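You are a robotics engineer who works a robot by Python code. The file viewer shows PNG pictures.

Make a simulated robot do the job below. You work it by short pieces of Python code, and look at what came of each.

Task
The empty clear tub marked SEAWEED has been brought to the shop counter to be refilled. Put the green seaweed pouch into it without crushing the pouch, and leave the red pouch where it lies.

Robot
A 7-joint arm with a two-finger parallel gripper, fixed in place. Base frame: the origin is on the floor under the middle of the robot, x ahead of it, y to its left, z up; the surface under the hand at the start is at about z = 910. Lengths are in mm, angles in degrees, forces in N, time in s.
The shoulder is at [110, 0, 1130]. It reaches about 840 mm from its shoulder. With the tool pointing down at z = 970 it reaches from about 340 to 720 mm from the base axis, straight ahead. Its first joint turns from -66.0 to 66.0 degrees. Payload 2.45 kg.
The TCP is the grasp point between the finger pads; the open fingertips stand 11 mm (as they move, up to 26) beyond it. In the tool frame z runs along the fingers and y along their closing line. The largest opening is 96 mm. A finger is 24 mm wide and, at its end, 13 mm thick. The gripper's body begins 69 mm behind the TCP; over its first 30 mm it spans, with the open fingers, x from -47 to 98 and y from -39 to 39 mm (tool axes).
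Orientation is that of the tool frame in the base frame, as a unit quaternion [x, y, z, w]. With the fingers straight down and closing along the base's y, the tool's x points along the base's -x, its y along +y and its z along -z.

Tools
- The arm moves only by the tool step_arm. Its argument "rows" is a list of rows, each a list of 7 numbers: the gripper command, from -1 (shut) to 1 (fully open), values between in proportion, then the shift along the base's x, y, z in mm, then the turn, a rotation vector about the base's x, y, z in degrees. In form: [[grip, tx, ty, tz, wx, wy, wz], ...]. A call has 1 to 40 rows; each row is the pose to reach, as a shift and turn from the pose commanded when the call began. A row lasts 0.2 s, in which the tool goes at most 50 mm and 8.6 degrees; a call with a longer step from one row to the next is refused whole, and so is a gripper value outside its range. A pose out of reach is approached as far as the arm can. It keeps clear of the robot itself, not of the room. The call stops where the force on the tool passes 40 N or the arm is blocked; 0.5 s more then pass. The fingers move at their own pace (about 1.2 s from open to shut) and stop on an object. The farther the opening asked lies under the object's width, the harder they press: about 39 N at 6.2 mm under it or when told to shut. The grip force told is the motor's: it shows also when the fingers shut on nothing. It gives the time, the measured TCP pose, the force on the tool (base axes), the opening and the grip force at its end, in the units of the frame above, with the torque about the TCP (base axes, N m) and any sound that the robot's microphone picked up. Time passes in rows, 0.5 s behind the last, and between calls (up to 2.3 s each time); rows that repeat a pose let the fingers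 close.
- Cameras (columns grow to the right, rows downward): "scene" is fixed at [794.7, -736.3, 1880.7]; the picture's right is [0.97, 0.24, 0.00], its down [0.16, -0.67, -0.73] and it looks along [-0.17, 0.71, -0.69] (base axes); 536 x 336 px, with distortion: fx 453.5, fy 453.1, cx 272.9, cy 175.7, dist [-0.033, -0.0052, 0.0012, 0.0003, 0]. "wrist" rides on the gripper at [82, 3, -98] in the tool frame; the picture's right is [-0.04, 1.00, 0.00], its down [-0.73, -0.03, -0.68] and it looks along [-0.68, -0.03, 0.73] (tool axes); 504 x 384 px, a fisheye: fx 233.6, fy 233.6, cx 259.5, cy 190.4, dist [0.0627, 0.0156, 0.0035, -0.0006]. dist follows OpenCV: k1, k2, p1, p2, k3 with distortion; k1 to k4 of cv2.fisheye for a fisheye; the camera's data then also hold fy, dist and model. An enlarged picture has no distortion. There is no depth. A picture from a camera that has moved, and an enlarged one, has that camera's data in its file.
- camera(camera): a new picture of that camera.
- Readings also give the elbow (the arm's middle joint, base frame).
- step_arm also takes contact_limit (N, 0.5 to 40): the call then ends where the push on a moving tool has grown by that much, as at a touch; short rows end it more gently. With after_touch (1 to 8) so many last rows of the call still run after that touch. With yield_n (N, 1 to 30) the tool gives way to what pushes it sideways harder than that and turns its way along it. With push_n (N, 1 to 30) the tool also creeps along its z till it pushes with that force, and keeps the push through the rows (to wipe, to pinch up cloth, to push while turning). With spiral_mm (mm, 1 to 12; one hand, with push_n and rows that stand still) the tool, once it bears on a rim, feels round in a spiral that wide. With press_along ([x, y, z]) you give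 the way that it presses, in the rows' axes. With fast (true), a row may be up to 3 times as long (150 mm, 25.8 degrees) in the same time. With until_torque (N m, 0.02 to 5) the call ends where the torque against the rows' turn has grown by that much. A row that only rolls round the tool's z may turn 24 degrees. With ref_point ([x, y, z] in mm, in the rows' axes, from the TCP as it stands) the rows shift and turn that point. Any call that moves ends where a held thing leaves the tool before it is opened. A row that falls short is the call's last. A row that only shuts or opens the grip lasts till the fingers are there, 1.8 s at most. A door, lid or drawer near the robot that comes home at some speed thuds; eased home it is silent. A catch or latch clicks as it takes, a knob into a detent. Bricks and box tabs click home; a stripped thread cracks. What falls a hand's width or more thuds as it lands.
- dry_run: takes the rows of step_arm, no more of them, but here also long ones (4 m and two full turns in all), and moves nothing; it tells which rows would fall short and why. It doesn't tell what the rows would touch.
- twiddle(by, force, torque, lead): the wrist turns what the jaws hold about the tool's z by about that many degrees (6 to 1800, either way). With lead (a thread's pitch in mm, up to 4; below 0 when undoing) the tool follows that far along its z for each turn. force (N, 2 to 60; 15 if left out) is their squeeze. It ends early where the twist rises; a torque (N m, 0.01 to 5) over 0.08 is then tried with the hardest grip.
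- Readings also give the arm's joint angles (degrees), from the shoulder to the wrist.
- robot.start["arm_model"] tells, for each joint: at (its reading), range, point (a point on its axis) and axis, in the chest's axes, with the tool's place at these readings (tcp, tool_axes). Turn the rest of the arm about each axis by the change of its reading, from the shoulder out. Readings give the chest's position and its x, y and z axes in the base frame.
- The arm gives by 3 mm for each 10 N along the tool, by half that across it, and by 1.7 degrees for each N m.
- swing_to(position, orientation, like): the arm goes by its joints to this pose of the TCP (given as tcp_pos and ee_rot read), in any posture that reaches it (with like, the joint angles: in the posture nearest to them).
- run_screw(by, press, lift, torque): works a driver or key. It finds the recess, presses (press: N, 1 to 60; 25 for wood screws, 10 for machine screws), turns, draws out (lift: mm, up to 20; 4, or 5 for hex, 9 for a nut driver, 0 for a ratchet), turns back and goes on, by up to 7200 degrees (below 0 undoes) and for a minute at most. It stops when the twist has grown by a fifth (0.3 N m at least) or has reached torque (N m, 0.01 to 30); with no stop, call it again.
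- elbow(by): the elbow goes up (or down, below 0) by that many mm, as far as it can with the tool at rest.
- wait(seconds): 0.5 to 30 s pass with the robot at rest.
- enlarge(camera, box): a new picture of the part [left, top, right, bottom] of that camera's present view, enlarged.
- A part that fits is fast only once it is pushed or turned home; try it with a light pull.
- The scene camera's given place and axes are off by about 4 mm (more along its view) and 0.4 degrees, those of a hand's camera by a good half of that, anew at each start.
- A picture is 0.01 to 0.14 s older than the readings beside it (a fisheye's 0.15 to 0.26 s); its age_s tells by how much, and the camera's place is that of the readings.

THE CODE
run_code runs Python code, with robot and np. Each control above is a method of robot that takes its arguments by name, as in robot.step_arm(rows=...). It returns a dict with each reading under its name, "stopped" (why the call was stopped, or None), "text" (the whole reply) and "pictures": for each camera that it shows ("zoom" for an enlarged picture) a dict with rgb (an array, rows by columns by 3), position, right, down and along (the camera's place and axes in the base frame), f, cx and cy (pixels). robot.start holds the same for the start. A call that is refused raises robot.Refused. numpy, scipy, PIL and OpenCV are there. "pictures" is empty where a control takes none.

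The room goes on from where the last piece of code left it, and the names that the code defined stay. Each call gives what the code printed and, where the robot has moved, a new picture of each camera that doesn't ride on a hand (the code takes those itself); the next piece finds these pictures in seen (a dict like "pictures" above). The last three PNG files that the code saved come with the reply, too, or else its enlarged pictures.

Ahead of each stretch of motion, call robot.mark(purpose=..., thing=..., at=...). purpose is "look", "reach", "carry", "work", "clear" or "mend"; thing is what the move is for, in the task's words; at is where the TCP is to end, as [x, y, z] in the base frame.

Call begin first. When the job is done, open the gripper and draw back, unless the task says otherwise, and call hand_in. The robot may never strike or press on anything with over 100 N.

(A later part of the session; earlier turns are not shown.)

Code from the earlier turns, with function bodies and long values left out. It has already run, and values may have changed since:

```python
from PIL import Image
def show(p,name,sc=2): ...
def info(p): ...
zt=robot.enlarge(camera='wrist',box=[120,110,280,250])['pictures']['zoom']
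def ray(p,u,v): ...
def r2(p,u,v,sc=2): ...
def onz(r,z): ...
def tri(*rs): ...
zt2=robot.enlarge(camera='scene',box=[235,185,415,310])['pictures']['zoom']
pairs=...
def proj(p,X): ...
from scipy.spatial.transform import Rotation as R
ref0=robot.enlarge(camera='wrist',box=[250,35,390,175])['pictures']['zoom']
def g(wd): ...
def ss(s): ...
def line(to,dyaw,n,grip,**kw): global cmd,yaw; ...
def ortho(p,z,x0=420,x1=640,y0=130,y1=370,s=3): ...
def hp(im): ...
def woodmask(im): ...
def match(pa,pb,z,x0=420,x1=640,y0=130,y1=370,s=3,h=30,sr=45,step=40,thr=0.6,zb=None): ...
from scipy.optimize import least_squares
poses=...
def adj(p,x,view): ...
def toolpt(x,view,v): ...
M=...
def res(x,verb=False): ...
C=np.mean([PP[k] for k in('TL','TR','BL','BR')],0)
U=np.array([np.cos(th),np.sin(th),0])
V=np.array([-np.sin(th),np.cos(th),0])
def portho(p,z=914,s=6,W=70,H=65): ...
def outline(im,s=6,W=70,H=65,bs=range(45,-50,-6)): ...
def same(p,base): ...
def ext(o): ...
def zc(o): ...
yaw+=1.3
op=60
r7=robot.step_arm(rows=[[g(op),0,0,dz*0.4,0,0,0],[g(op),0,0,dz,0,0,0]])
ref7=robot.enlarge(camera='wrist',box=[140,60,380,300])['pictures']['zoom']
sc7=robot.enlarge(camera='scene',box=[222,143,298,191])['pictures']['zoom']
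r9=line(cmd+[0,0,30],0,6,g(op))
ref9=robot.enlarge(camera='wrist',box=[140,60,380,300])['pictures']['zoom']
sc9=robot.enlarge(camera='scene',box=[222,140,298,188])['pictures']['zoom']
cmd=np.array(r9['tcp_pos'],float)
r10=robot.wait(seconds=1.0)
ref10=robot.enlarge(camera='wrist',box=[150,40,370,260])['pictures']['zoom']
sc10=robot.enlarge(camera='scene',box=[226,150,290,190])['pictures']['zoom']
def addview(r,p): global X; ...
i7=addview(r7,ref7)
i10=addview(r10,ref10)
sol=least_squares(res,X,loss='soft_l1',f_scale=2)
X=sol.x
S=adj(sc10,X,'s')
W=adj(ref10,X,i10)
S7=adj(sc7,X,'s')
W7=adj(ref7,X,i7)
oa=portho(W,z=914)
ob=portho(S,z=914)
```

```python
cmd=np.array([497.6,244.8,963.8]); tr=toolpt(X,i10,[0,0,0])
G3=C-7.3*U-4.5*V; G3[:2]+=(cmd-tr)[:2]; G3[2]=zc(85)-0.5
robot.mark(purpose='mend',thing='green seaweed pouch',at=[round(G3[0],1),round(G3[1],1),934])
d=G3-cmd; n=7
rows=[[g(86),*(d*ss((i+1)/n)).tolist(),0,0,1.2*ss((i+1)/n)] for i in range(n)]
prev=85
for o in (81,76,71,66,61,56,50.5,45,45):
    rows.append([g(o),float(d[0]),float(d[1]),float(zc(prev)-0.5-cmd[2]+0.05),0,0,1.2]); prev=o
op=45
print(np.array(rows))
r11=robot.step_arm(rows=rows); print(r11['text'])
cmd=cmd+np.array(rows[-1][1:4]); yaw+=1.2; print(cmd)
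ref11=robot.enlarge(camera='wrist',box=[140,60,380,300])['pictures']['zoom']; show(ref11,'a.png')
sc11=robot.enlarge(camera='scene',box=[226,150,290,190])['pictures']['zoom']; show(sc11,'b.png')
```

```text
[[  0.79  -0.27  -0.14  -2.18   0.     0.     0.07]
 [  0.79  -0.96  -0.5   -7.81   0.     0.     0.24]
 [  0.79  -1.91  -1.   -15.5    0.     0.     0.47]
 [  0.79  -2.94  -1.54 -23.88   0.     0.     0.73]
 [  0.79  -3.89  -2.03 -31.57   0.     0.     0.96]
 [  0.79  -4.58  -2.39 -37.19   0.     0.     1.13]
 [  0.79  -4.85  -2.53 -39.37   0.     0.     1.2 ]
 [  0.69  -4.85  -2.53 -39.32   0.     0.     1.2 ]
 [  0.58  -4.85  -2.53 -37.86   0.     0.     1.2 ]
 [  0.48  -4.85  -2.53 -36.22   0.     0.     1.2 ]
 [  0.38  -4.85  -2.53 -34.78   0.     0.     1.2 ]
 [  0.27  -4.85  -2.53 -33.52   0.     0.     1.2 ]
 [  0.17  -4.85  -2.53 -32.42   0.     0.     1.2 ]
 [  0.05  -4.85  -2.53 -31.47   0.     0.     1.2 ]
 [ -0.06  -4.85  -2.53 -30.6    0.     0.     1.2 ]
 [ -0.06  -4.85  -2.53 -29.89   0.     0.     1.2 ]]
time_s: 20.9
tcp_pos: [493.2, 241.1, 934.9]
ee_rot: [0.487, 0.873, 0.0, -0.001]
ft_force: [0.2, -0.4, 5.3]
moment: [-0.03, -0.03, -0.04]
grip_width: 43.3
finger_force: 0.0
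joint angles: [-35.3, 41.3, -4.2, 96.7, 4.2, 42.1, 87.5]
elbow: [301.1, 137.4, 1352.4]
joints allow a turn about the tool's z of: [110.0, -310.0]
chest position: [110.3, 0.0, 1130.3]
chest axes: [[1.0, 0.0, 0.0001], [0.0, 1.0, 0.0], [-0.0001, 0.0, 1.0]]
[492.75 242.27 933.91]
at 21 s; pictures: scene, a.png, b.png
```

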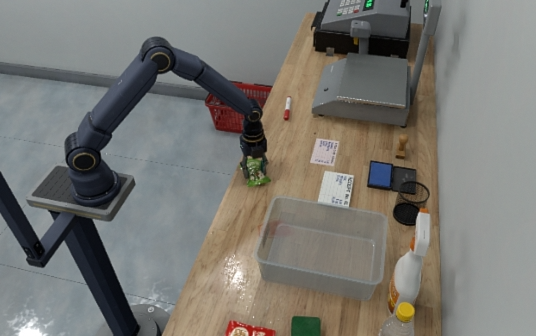

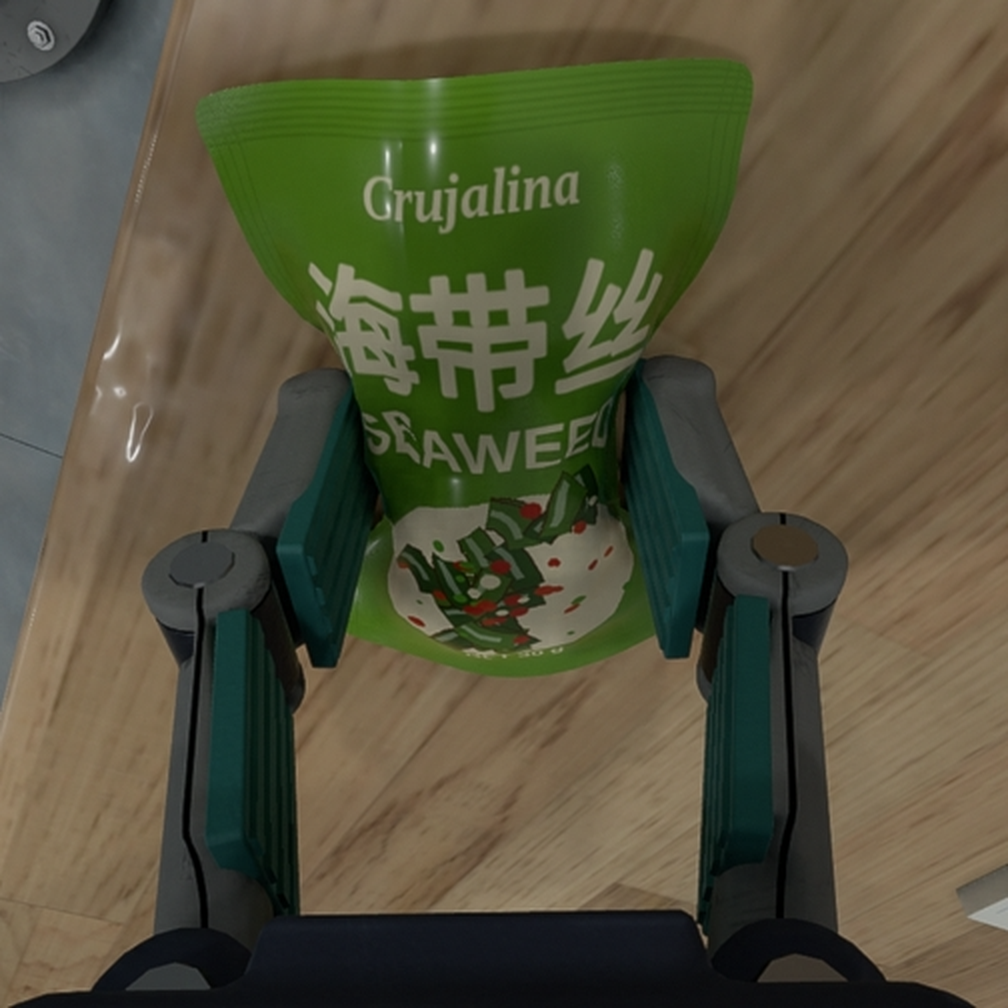

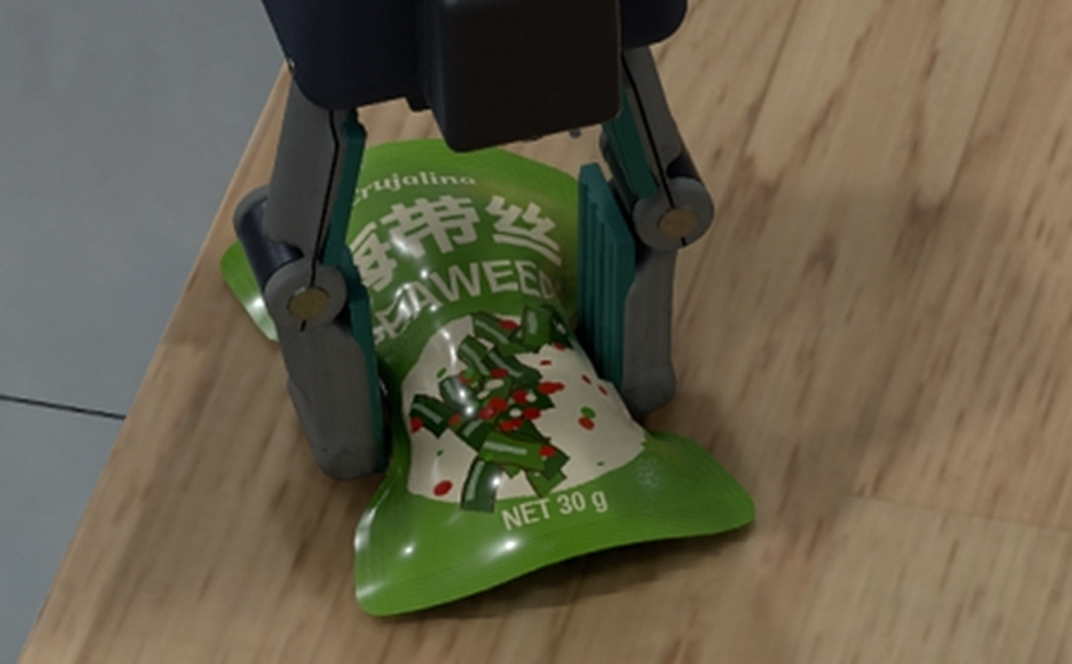

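```python
op=37
r12=robot.step_arm(rows=[[g(41),0,0,0.8,0,0,0],[g(op),0,0,1.4,0,0,0],[g(op),0,0,2.0,0,0,0]]); print(r12['text']); cmd=cmd+[0,0,2.0]
ref12=robot.enlarge(camera='wrist',box=[160,80,360,280])['pictures']['zoom']; show(ref12,'a.png')
sc12=robot.enlarge(camera='scene',box=[226,150,290,190])['pictures']['zoom']; show(sc12,'b.png')
```

```text
time_s: 27.1
tcp_pos: [493.3, 241.8, 935.4]
ee_rot: [0.487, 0.873, 0.0, -0.001]
ft_force: [1.2, 0.1, 3.8]
moment: [0.02, 0.02, -0.02]
grip_width: 34.2
finger_force: 0.2
joint angles: [-35.4, 41.2, -4.3, 96.8, 4.2, 42.1, 87.5]
elbow: [303.1, 133.9, 1353.8]
joints allow a turn about the tool's z of: [110.0, -310.0]
chest position: [110.4, 0.0, 1130.3]
chest axes: [[1.0, 0.0, 0.0], [0.0, 1.0, 0.0], [0.0, 0.0, 1.0]]
at 27 s; pictures: scene, a.png, b.png
```

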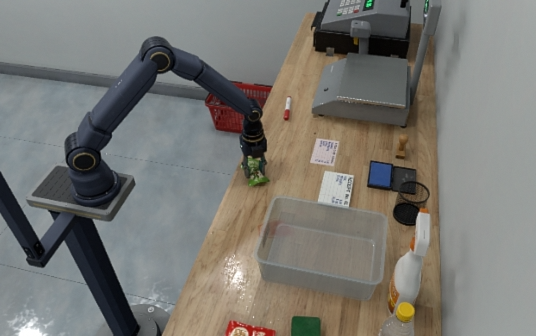

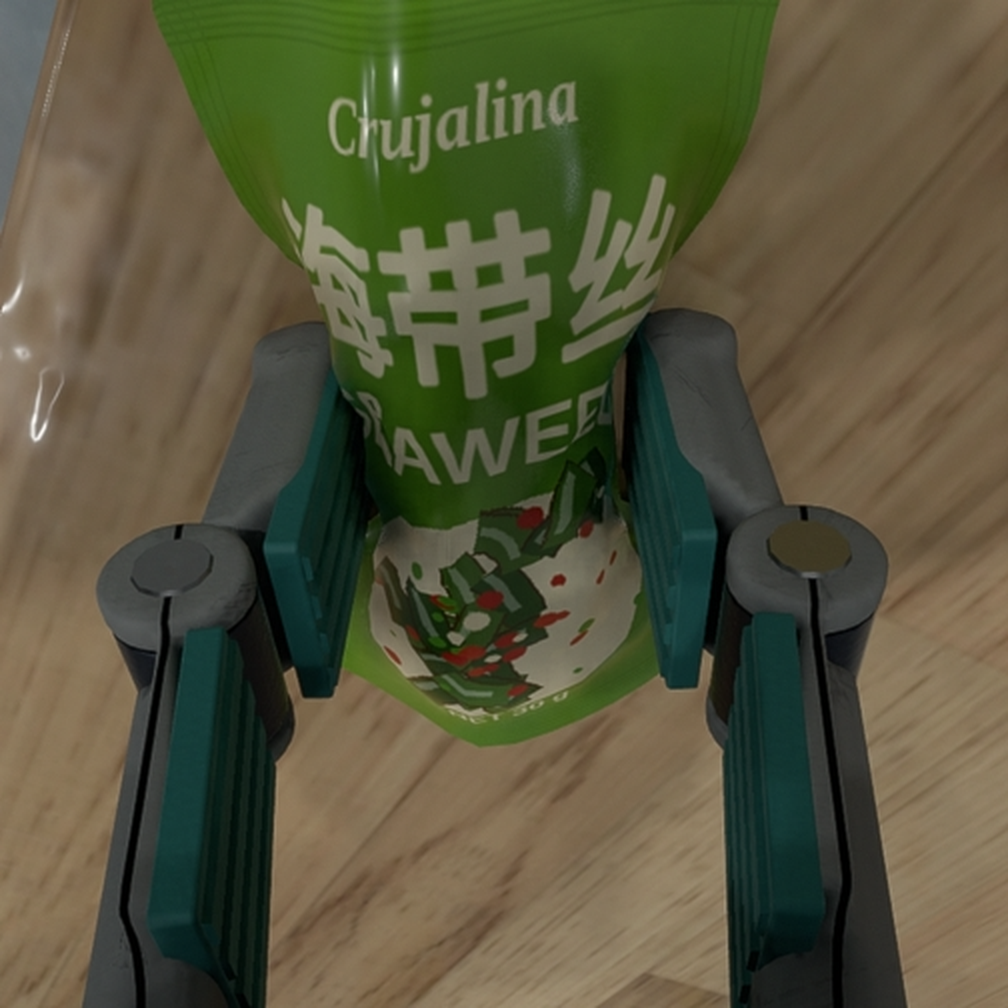

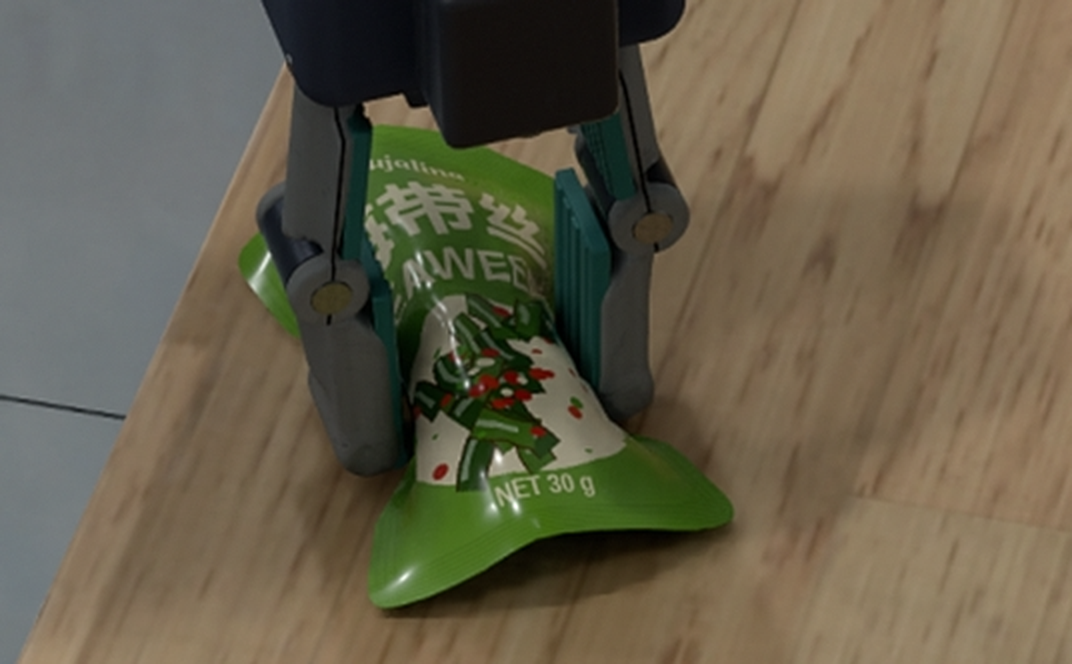

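```python
robot.mark(purpose='carry',thing='green seaweed pouch',at=[712,-27,942])
zgrasp=cmd[2]
r13=line(cmd+[0,0,8],0,3,g(op))
ref13=robot.enlarge(camera='wrist',box=[160,80,360,280])['pictures']['zoom']; show(ref13,'a.png')
sc13=robot.enlarge(camera='scene',box=[226,150,290,190])['pictures']['zoom']; show(sc13,'b.png')
```

```text
time_s: 28.0
tcp_pos: [492.5, 242.5, 943.4]
ee_rot: [0.487, 0.873, 0.0, -0.001]
ft_force: [0.6, -0.2, 0.3]
moment: [0.0, -0.03, -0.03]
grip_width: 34.8
finger_force: 0.5
joint angles: [-35.4, 40.3, -4.4, 96.8, 4.1, 43.0, 87.5]
elbow: [295.8, 132.6, 1360.1]
joints allow a turn about the tool's z of: [110.0, -310.0]
chest position: [110.4, 0.0, 1130.3]
chest axes: [[1.0, 0.0, 0.0], [0.0, 1.0, 0.0], [0.0, 0.0, 1.0]]
at 28 s; pictures: scene, a.png, b.png
```

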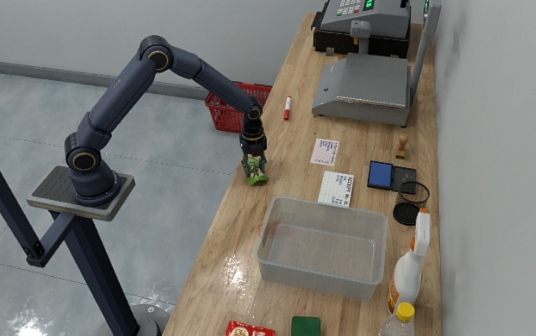

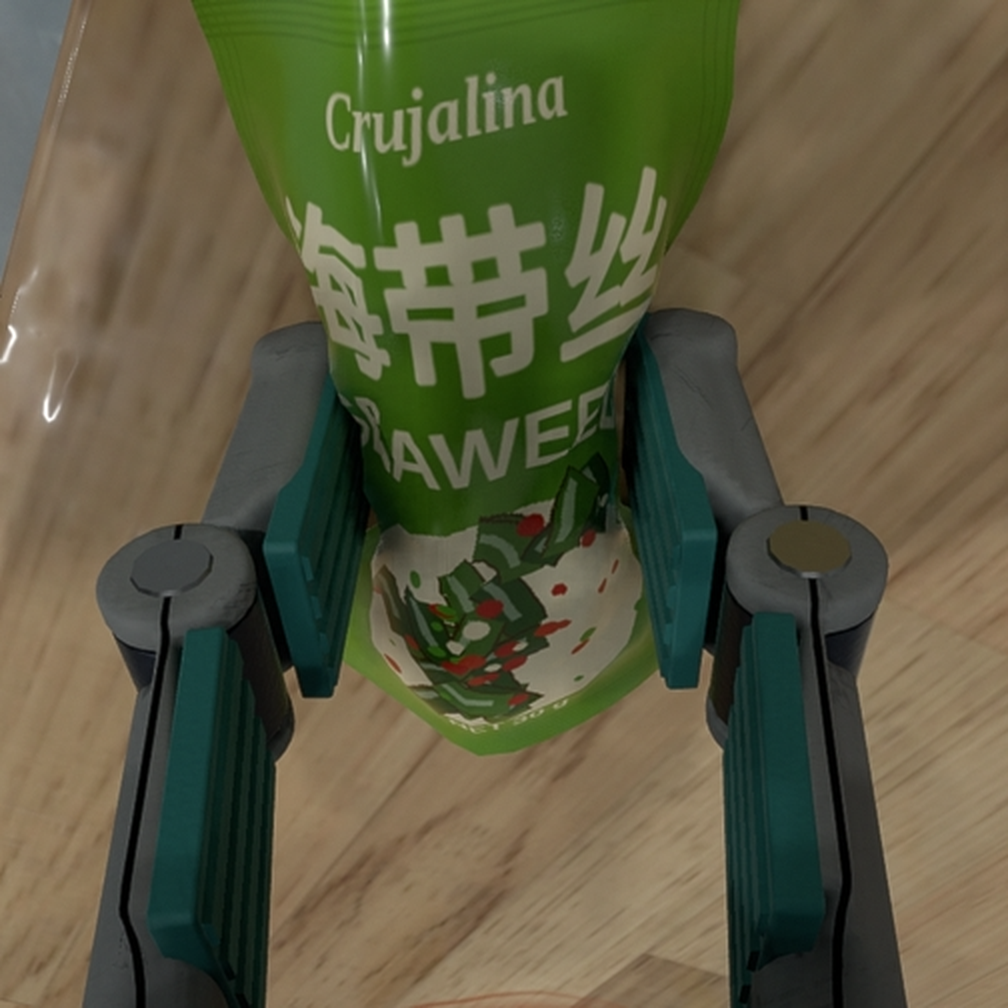

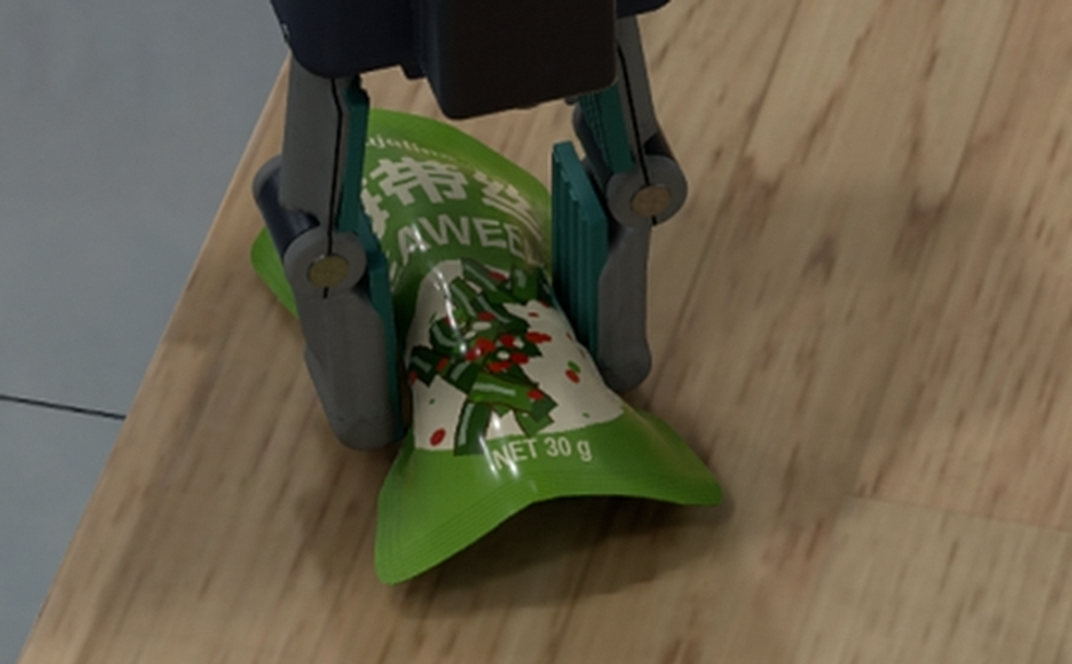

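```python
op=31
rows=[[g(op),0,0,z,0,0,0] for z in (0.5,1.5,4,9,16,22,26,27)]
r14=robot.step_arm(rows=rows); print(r14['text']); cmd=cmd+[0,0,27]
ref14=robot.enlarge(camera='wrist',box=[160,80,360,280])['pictures']['zoom']; show(ref14,'a.png')
sc14=robot.enlarge(camera='scene',box=[222,142,290,185])['pictures']['zoom']; show(sc14,'b.png')
```

```text
time_s: 30.6
tcp_pos: [492.4, 241.5, 970.4]
ee_rot: [0.487, 0.873, 0.001, 0.0]
ft_force: [0.5, -0.1, -0.3]
moment: [-0.01, 0.05, -0.01]
grip_width: 28.6
finger_force: 0.5
joint angles: [-35.7, 37.2, -4.7, 96.1, 3.9, 46.7, 87.7]
elbow: [289.3, 126.9, 1370.7]
joints allow a turn about the tool's z of: [110.0, -310.0]
chest position: [110.4, 0.0, 1130.3]
chest axes: [[1.0, 0.0, 0.0], [0.0, 1.0, 0.0], [0.0, 0.0, 1.0]]
at 31 s; pictures: scene, a.png, b.png
```

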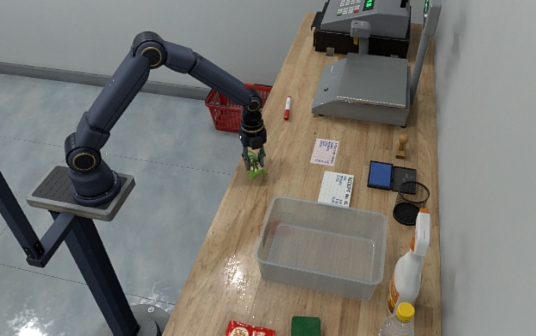

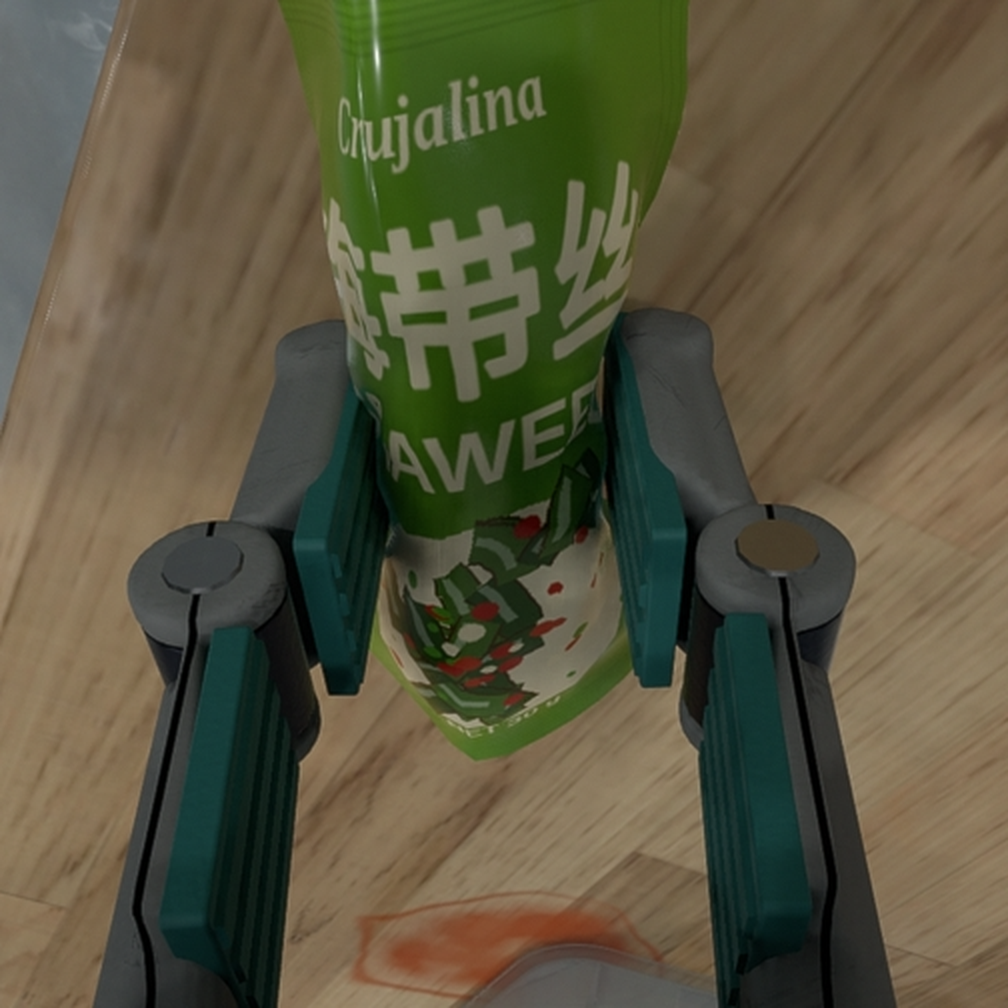

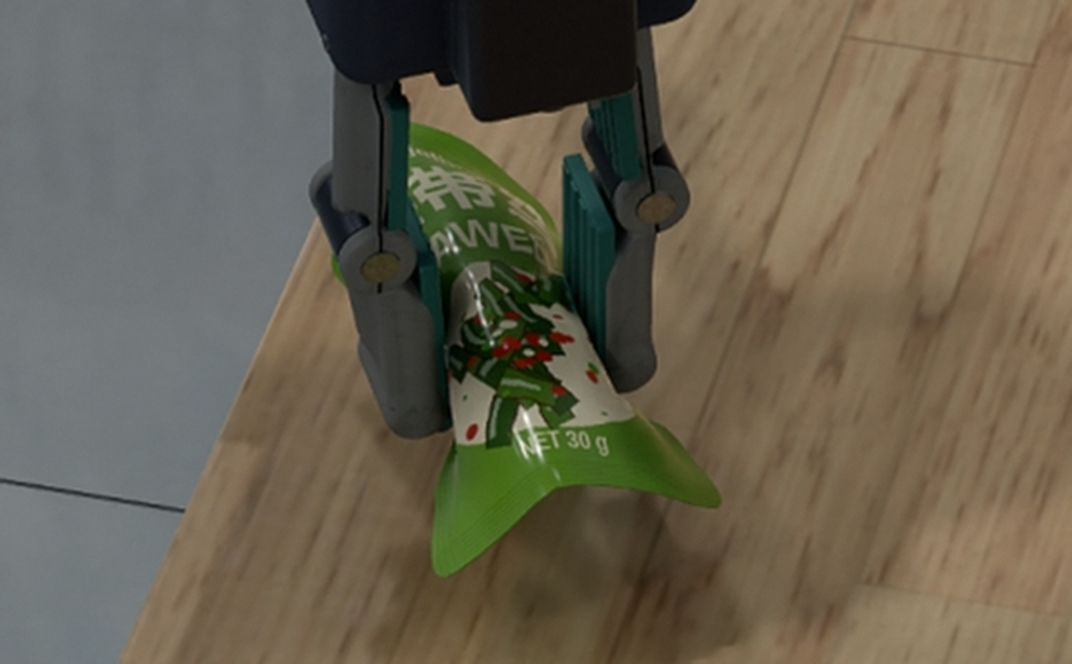

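```python
St=adj(zt2,X,'s');Wt=adj(zt,X,0)
for k,(a,b) in pairs.items(): print(k,tri(r2(St,*a),r2(Wt,*b)))
T=np.array([712,-29,958.0]); ztop=1080
rows=[];cl=lambda s:min(max(s,0),1)
for i in range(1,27):
    s=ss(cl((i-2)/17)); z=cmd[2]+(ztop-cmd[2])*ss(cl(i/9))+(T[2]-ztop)*ss(cl((i-16)/10))
    rows.append([g(op),float((T[0]-cmd[0])*s),float((T[1]-cmd[1])*s),float(z-cmd[2]),0,0,-yaw*s])
print((np.array(rows)[:,1:4]+cmd).round(0).tolist())
dr=robot.dry_run(rows=rows)['text']; print(dr)
if 'every row is in reach' in dr:
    robot.mark(purpose='carry',thing='green seaweed pouch',at=[712,-29,941])
    r15=robot.step_arm(rows=rows); print(r15['text']); cmd=T.copy(); yaw=0
    ref15=robot.enlarge(camera='wrist',box=[90,10,430,330])['pictures']['zoom']; show(ref15,'a.png')
    sc15=robot.enlarge(camera='scene',box=[235,175,415,305])['pictures']['zoom']; show(sc15,'b.png')
```

```text
rimNL (array([ 598.76,   75.94, 1006.61]), [2.4, 2.4])
rimFL (array([ 887.2 ,   75.55, 1008.51]), [0.2, 0.2])
rimNR (array([ 599.49, -133.94, 1004.91]), [0.4, 0.4])
rimFR (array([ 885.25, -136.84, 1009.75]), [3.1, 3.1])
knot (array([827.93,  85.6 , 909.9 ]), [0.1, 0.1])
stain (array([554.86,  43.19, 910.  ]), [0.2, 0.2])
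floorFL (array([871.16,  53.46, 918.5 ]), [0.7, 0.7])
[[493.0, 242.0, 975.0], [493.0, 242.0, 985.0], [495.0, 240.0, 999.0], [501.0, 232.0, 1016.0], [511.0, 220.0, 1035.0], [523.0, 204.0, 1052.0], [538.0, 186.0, 1066.0], [555.0, 165.0, 1076.0], [574.0, 142.0, 1080.0], [593.0, 119.0, 1080.0], [612.0, 95.0, 1080.0], [631.0, 71.0, 1080.0], [649.0, 49.0, 1080.0], [666.0, 28.0, 1080.0], [681.0, 9.0, 1080.0], [694.0, -7.0, 1080.0], [704.0, -19.0, 1077.0], [710.0, -26.0, 1067.0], [712.0, -29.0, 1054.0], [712.0, -29.0, 1037.0], [712.0, -29.0, 1019.0], [712.0, -29.0, 1001.0], [712.0, -29.0, 984.0], [712.0, -29.0, 971.0], [712.0, -29.0, 961.0], [712.0, -29.0, 958.0]]
every row is in reach
time_s: 36.1
tcp_pos: [712.6, -28.7, 957.1]
ee_rot: [0.003, 1.0, 0.0, -0.001]
ft_force: [-0.5, -0.2, 0.1]
moment: [-0.02, 0.02, 0.04]
grip_width: 28.6
finger_force: 0.5
joint angles: [3.7, 67.9, 2.8, 37.6, -2.6, 74.6, -1.7]
elbow: [417.9, -20.0, 1227.0]
joints allow a turn about the tool's z of: [180.0, -180.0]
chest position: [110.4, 0.0, 1130.3]
chest axes: [[1.0, 0.0, 0.0], [0.0, 1.0, 0.0], [0.0, 0.0, 1.0]]
at 37 s; pictures: scene, a.png, b.png
```

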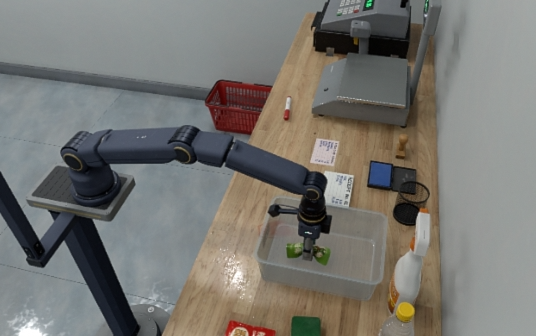

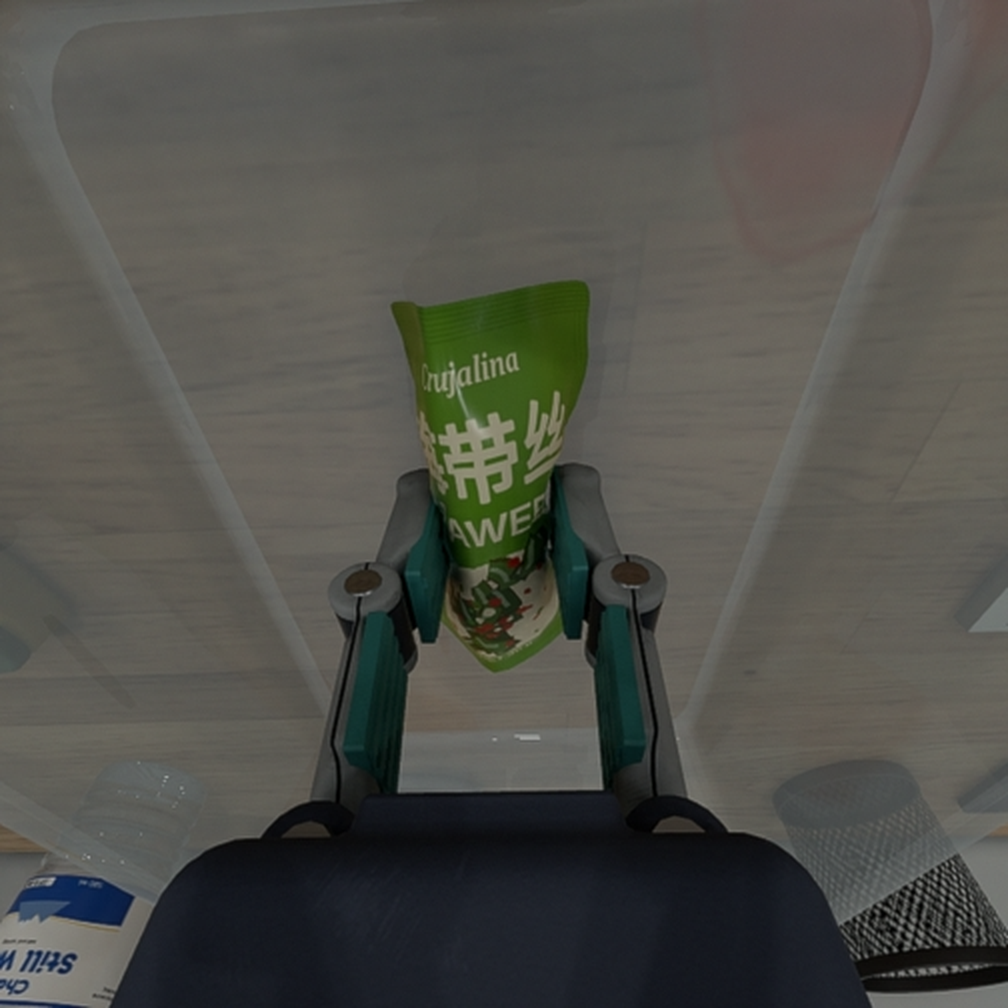

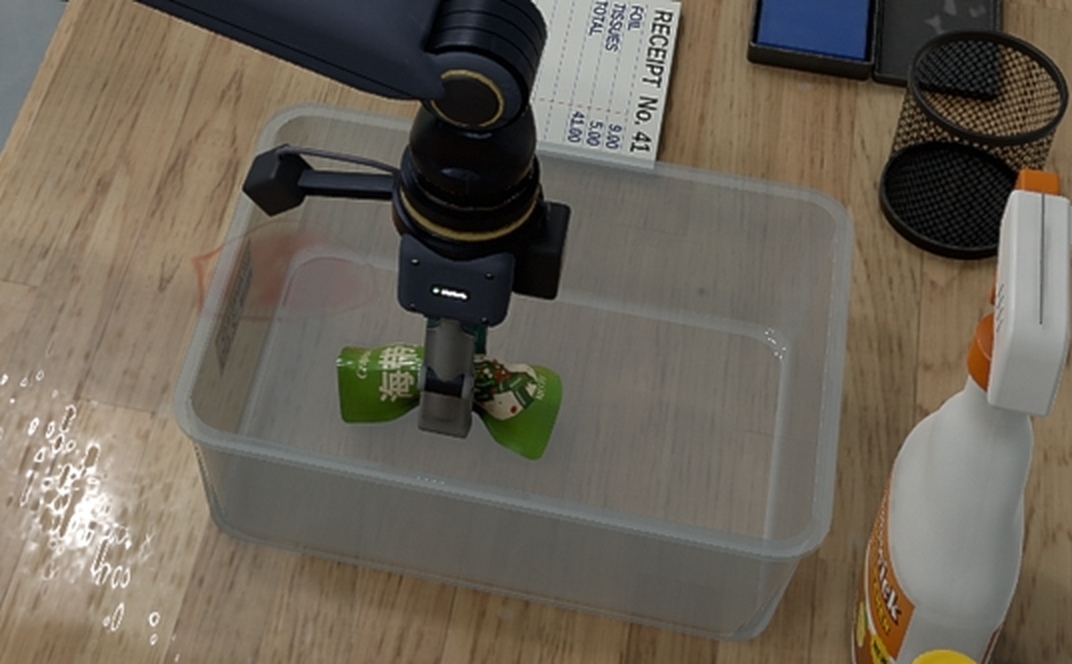

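```python
r16=line([712,-29,942],0,5,g(op),contact_limit=3)
sc16=robot.enlarge(camera='scene',box=[255,205,375,285])['pictures']['zoom']; show(sc16,'b.png')
```

```text
time_s: 37.9
tcp_pos: [714.3, -29.4, 941.8]
ee_rot: [0.002, 1.0, 0.0, 0.0]
ft_force: [0.1, 0.6, -0.2]
moment: [0.04, 0.0, 0.01]
grip_width: 28.6
finger_force: 0.5
joint angles: [3.7, 69.2, 2.8, 37.9, -2.6, 73.0, -1.7]
elbow: [421.1, -16.7, 1221.3]
joints allow a turn about the tool's z of: [180.0, -180.0]
chest position: [110.4, 0.0, 1130.3]
chest axes: [[1.0, 0.0, 0.0], [0.0, 1.0, 0.0], [0.0, 0.0, 1.0]]
at 38 s; pictures: scene, b.png
```

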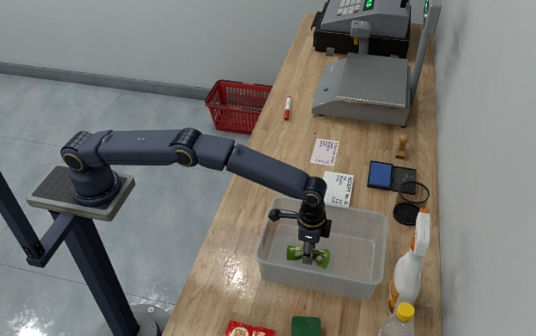

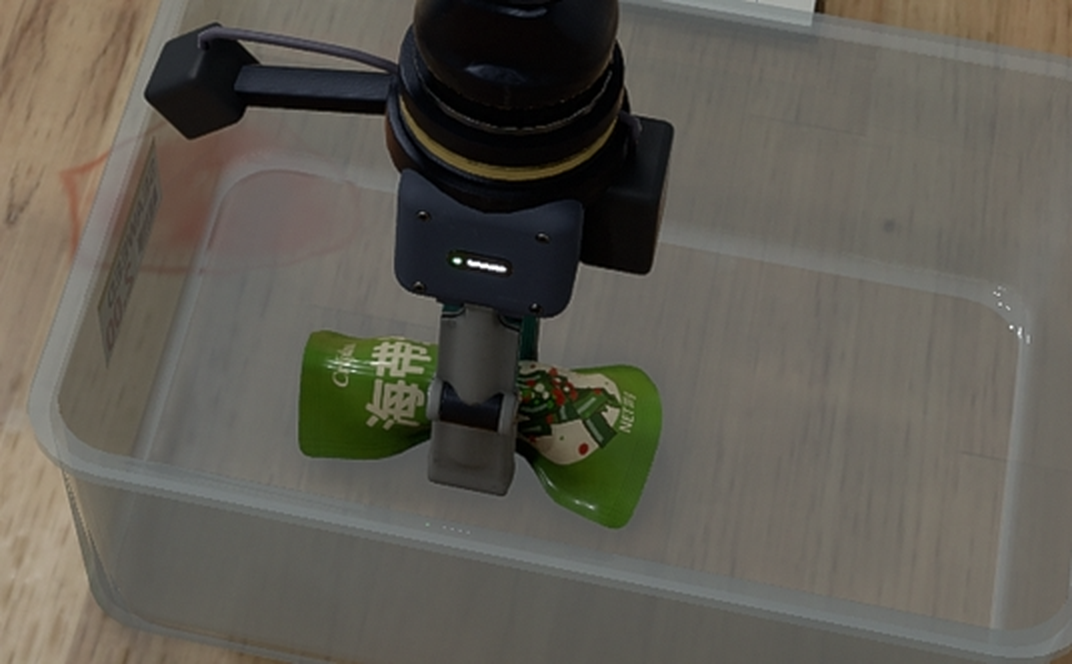

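```python
E=np.array([610,-29,1170.0])
robot.mark(purpose='clear',thing='green seaweed pouch',at=E.tolist())
rows=[[1,0,0,0,0,0,0]]
for i in range(1,13):
    rows.append([1,float((E[0]-cmd[0])*ss(cl((i-5)/7))),0,float((E[2]-cmd[2])*ss(i/12)),0,0,0])
dr=robot.dry_run(rows=rows)['text']; print(dr)
if 'every row is in reach' in dr:
    r17=robot.step_arm(rows=rows); print(r17['text']); cmd=E.copy()
    ref17=robot.enlarge(camera='wrist',box=[170,70,350,250])['pictures']['zoom']; show(ref17,'a.png')
    sc17=robot.enlarge(camera='scene',box=[235,185,415,310])['pictures']['zoom']; show(sc17,'b.png')
    red1=robot.enlarge(camera='scene',box=[200,270,340,336])['pictures']['zoom']; show(red1,'c.png')
```

```text
every row is in reach
time_s: 42.8
tcp_pos: [610.4, -29.7, 1168.4]
ee_rot: [0.003, 1.0, 0.002, 0.001]
ft_force: [0.5, 0.2, -0.5]
moment: [0.0, -0.01, -0.01]
grip_width: 96.1
finger_force: 0.1
joint angles: [5.1, 33.7, 3.1, 61.1, -1.6, 85.2, -2.1]
elbow: [313.8, -13.8, 1382.7]
joints allow a turn about the tool's z of: [190.0, -190.0]
chest position: [110.4, 0.0, 1130.3]
chest axes: [[1.0, 0.0, 0.0], [0.0, 1.0, 0.0], [0.0, 0.0, 1.0]]
at 43 s; pictures: scene, a.png, b.png, c.png
```

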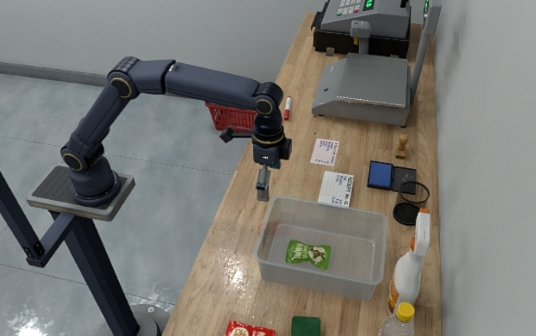

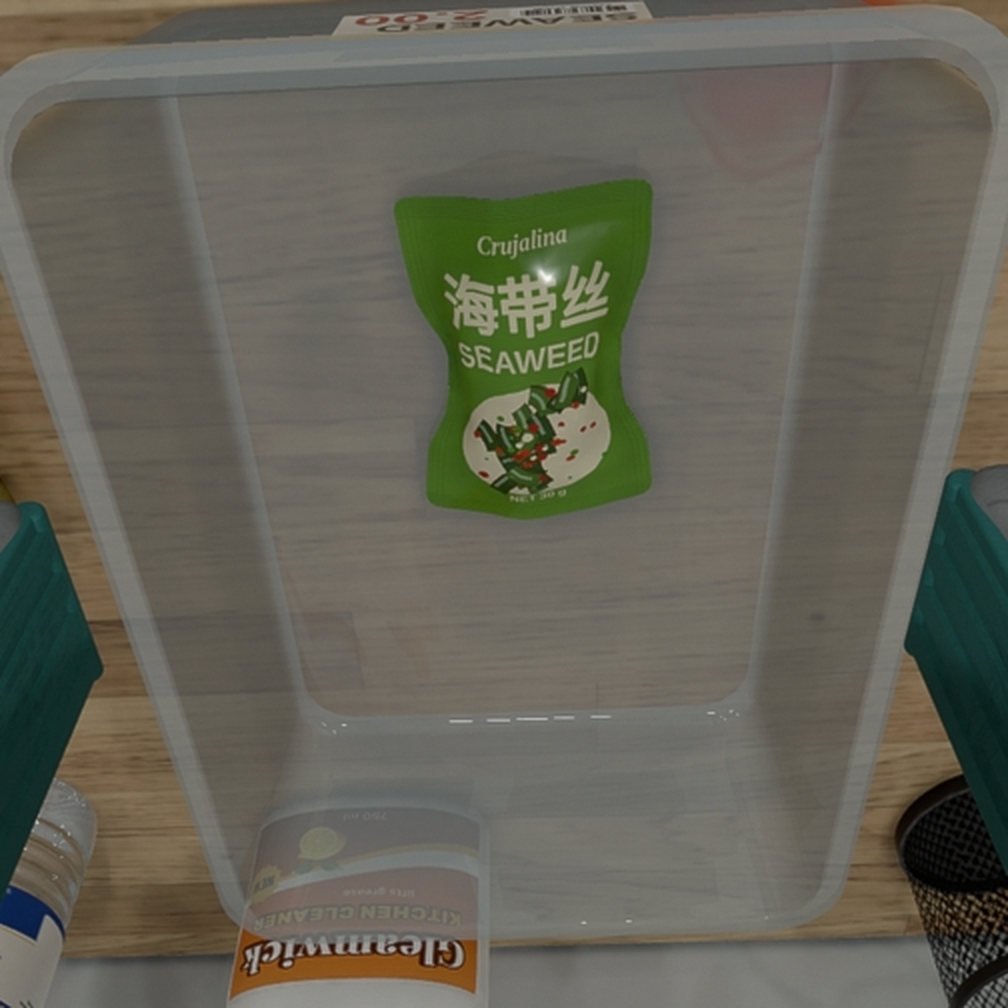

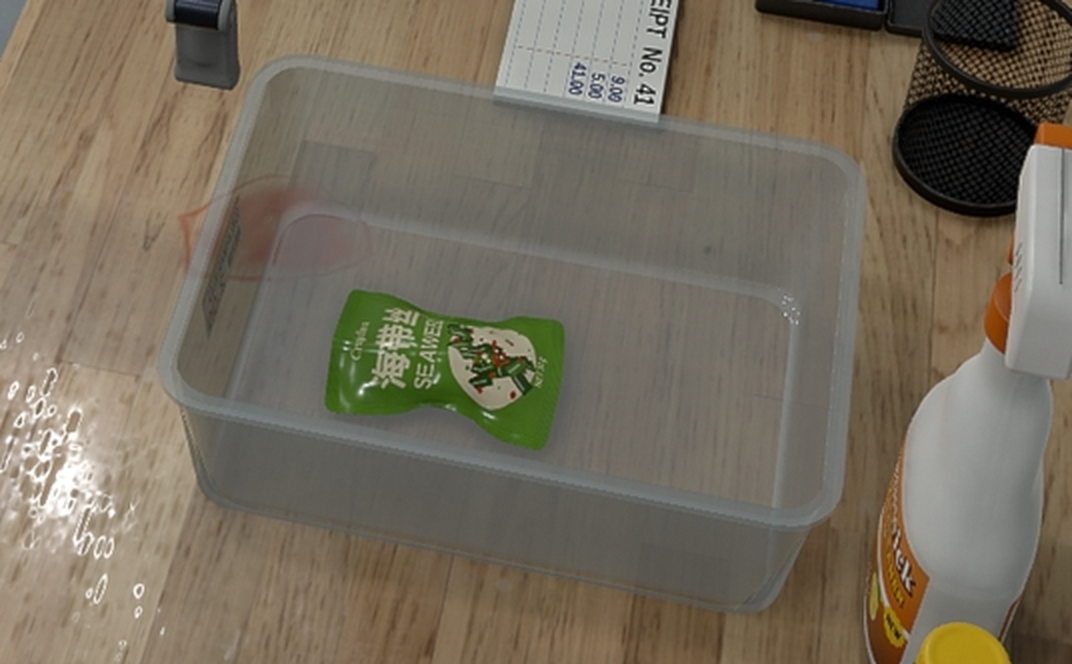

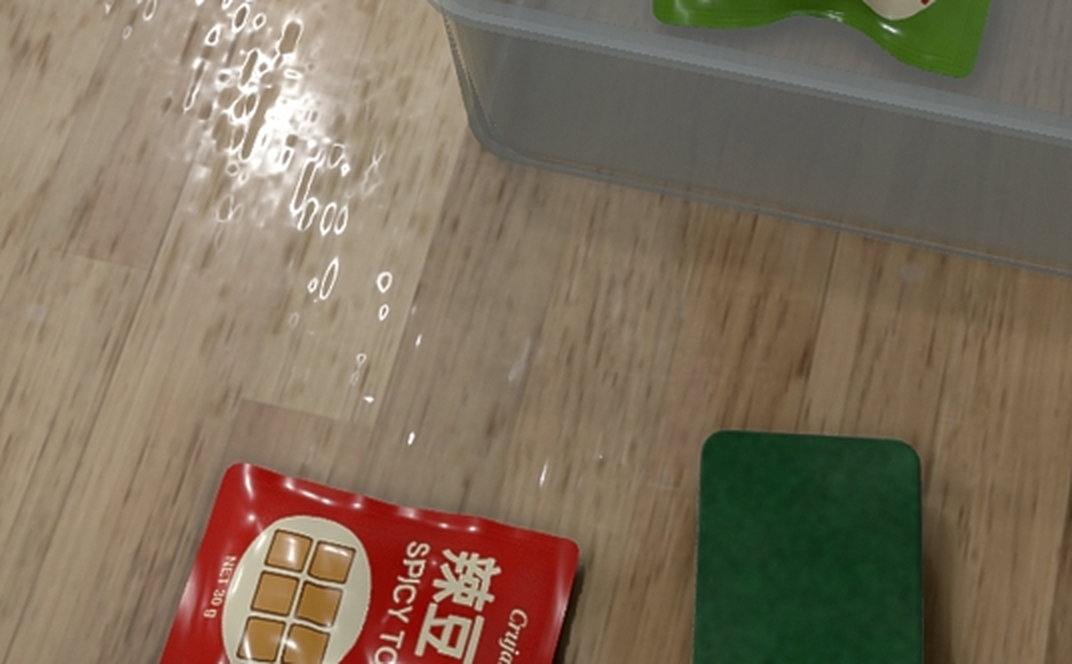

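```python
r18=robot.wait(seconds=6); print(r18['text'])
ref18=robot.enlarge(camera='wrist',box=[170,70,350,250])['pictures']['zoom']; show(ref18,'a.png')
sc18=robot.enlarge(camera='scene',box=[270,230,350,280])['pictures']['zoom']; show(sc18,'b.png')
```

```text
time_s: 48.8
tcp_pos: [610.8, -29.6, 1168.0]
ee_rot: [0.002, 1.0, 0.002, 0.0]
ft_force: [-0.2, 0.4, -0.2]
mean force: [-0.02, 0.02, 0.09]
moment: [0.02, -0.02, 0.0]
grip_width: 96.1
finger_force: 0.0
joint angles: [5.0, 33.9, 3.1, 60.8, -1.6, 85.3, -2.1]
elbow: [312.1, -15.4, 1383.6]
chest position: [110.4, 0.0, 1130.3]
chest axes: [[1.0, 0.0, 0.0], [0.0, 1.0, 0.0], [0.0, 0.0, 1.0]]
at 49 s; pictures: scene, a.png, b.png
```

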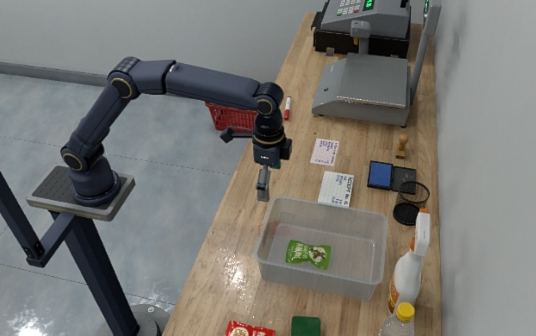

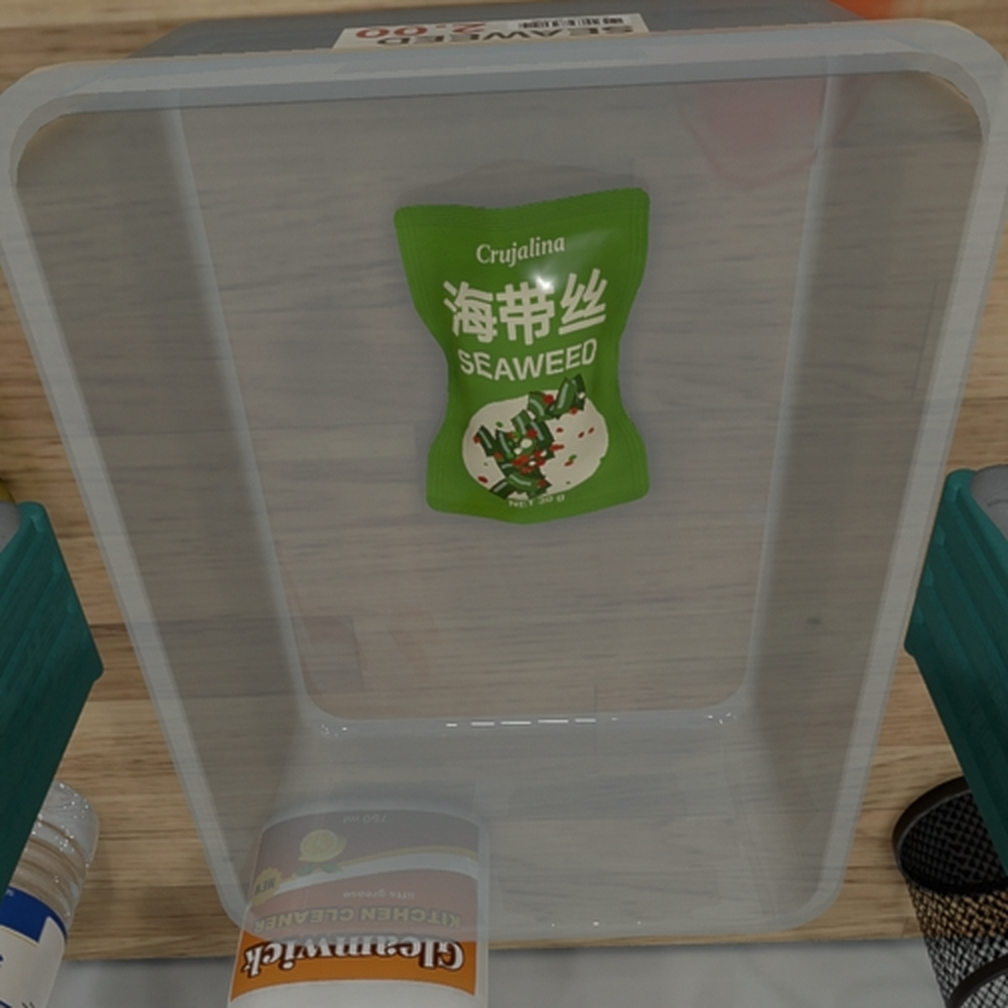

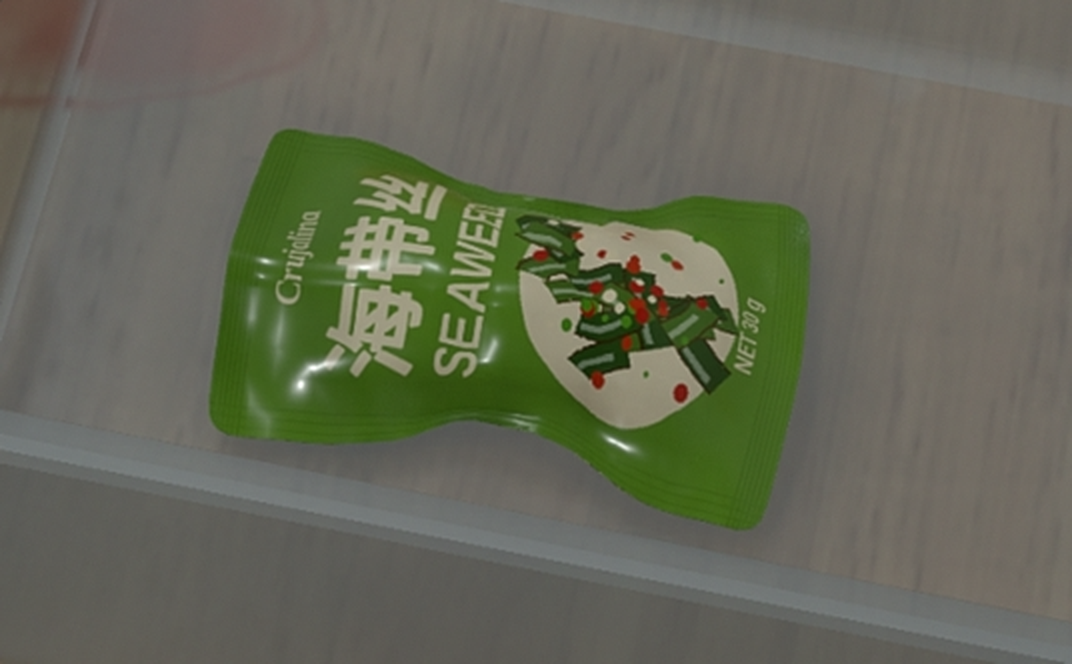

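Request:
hand_in()

```text
Handed in.
```

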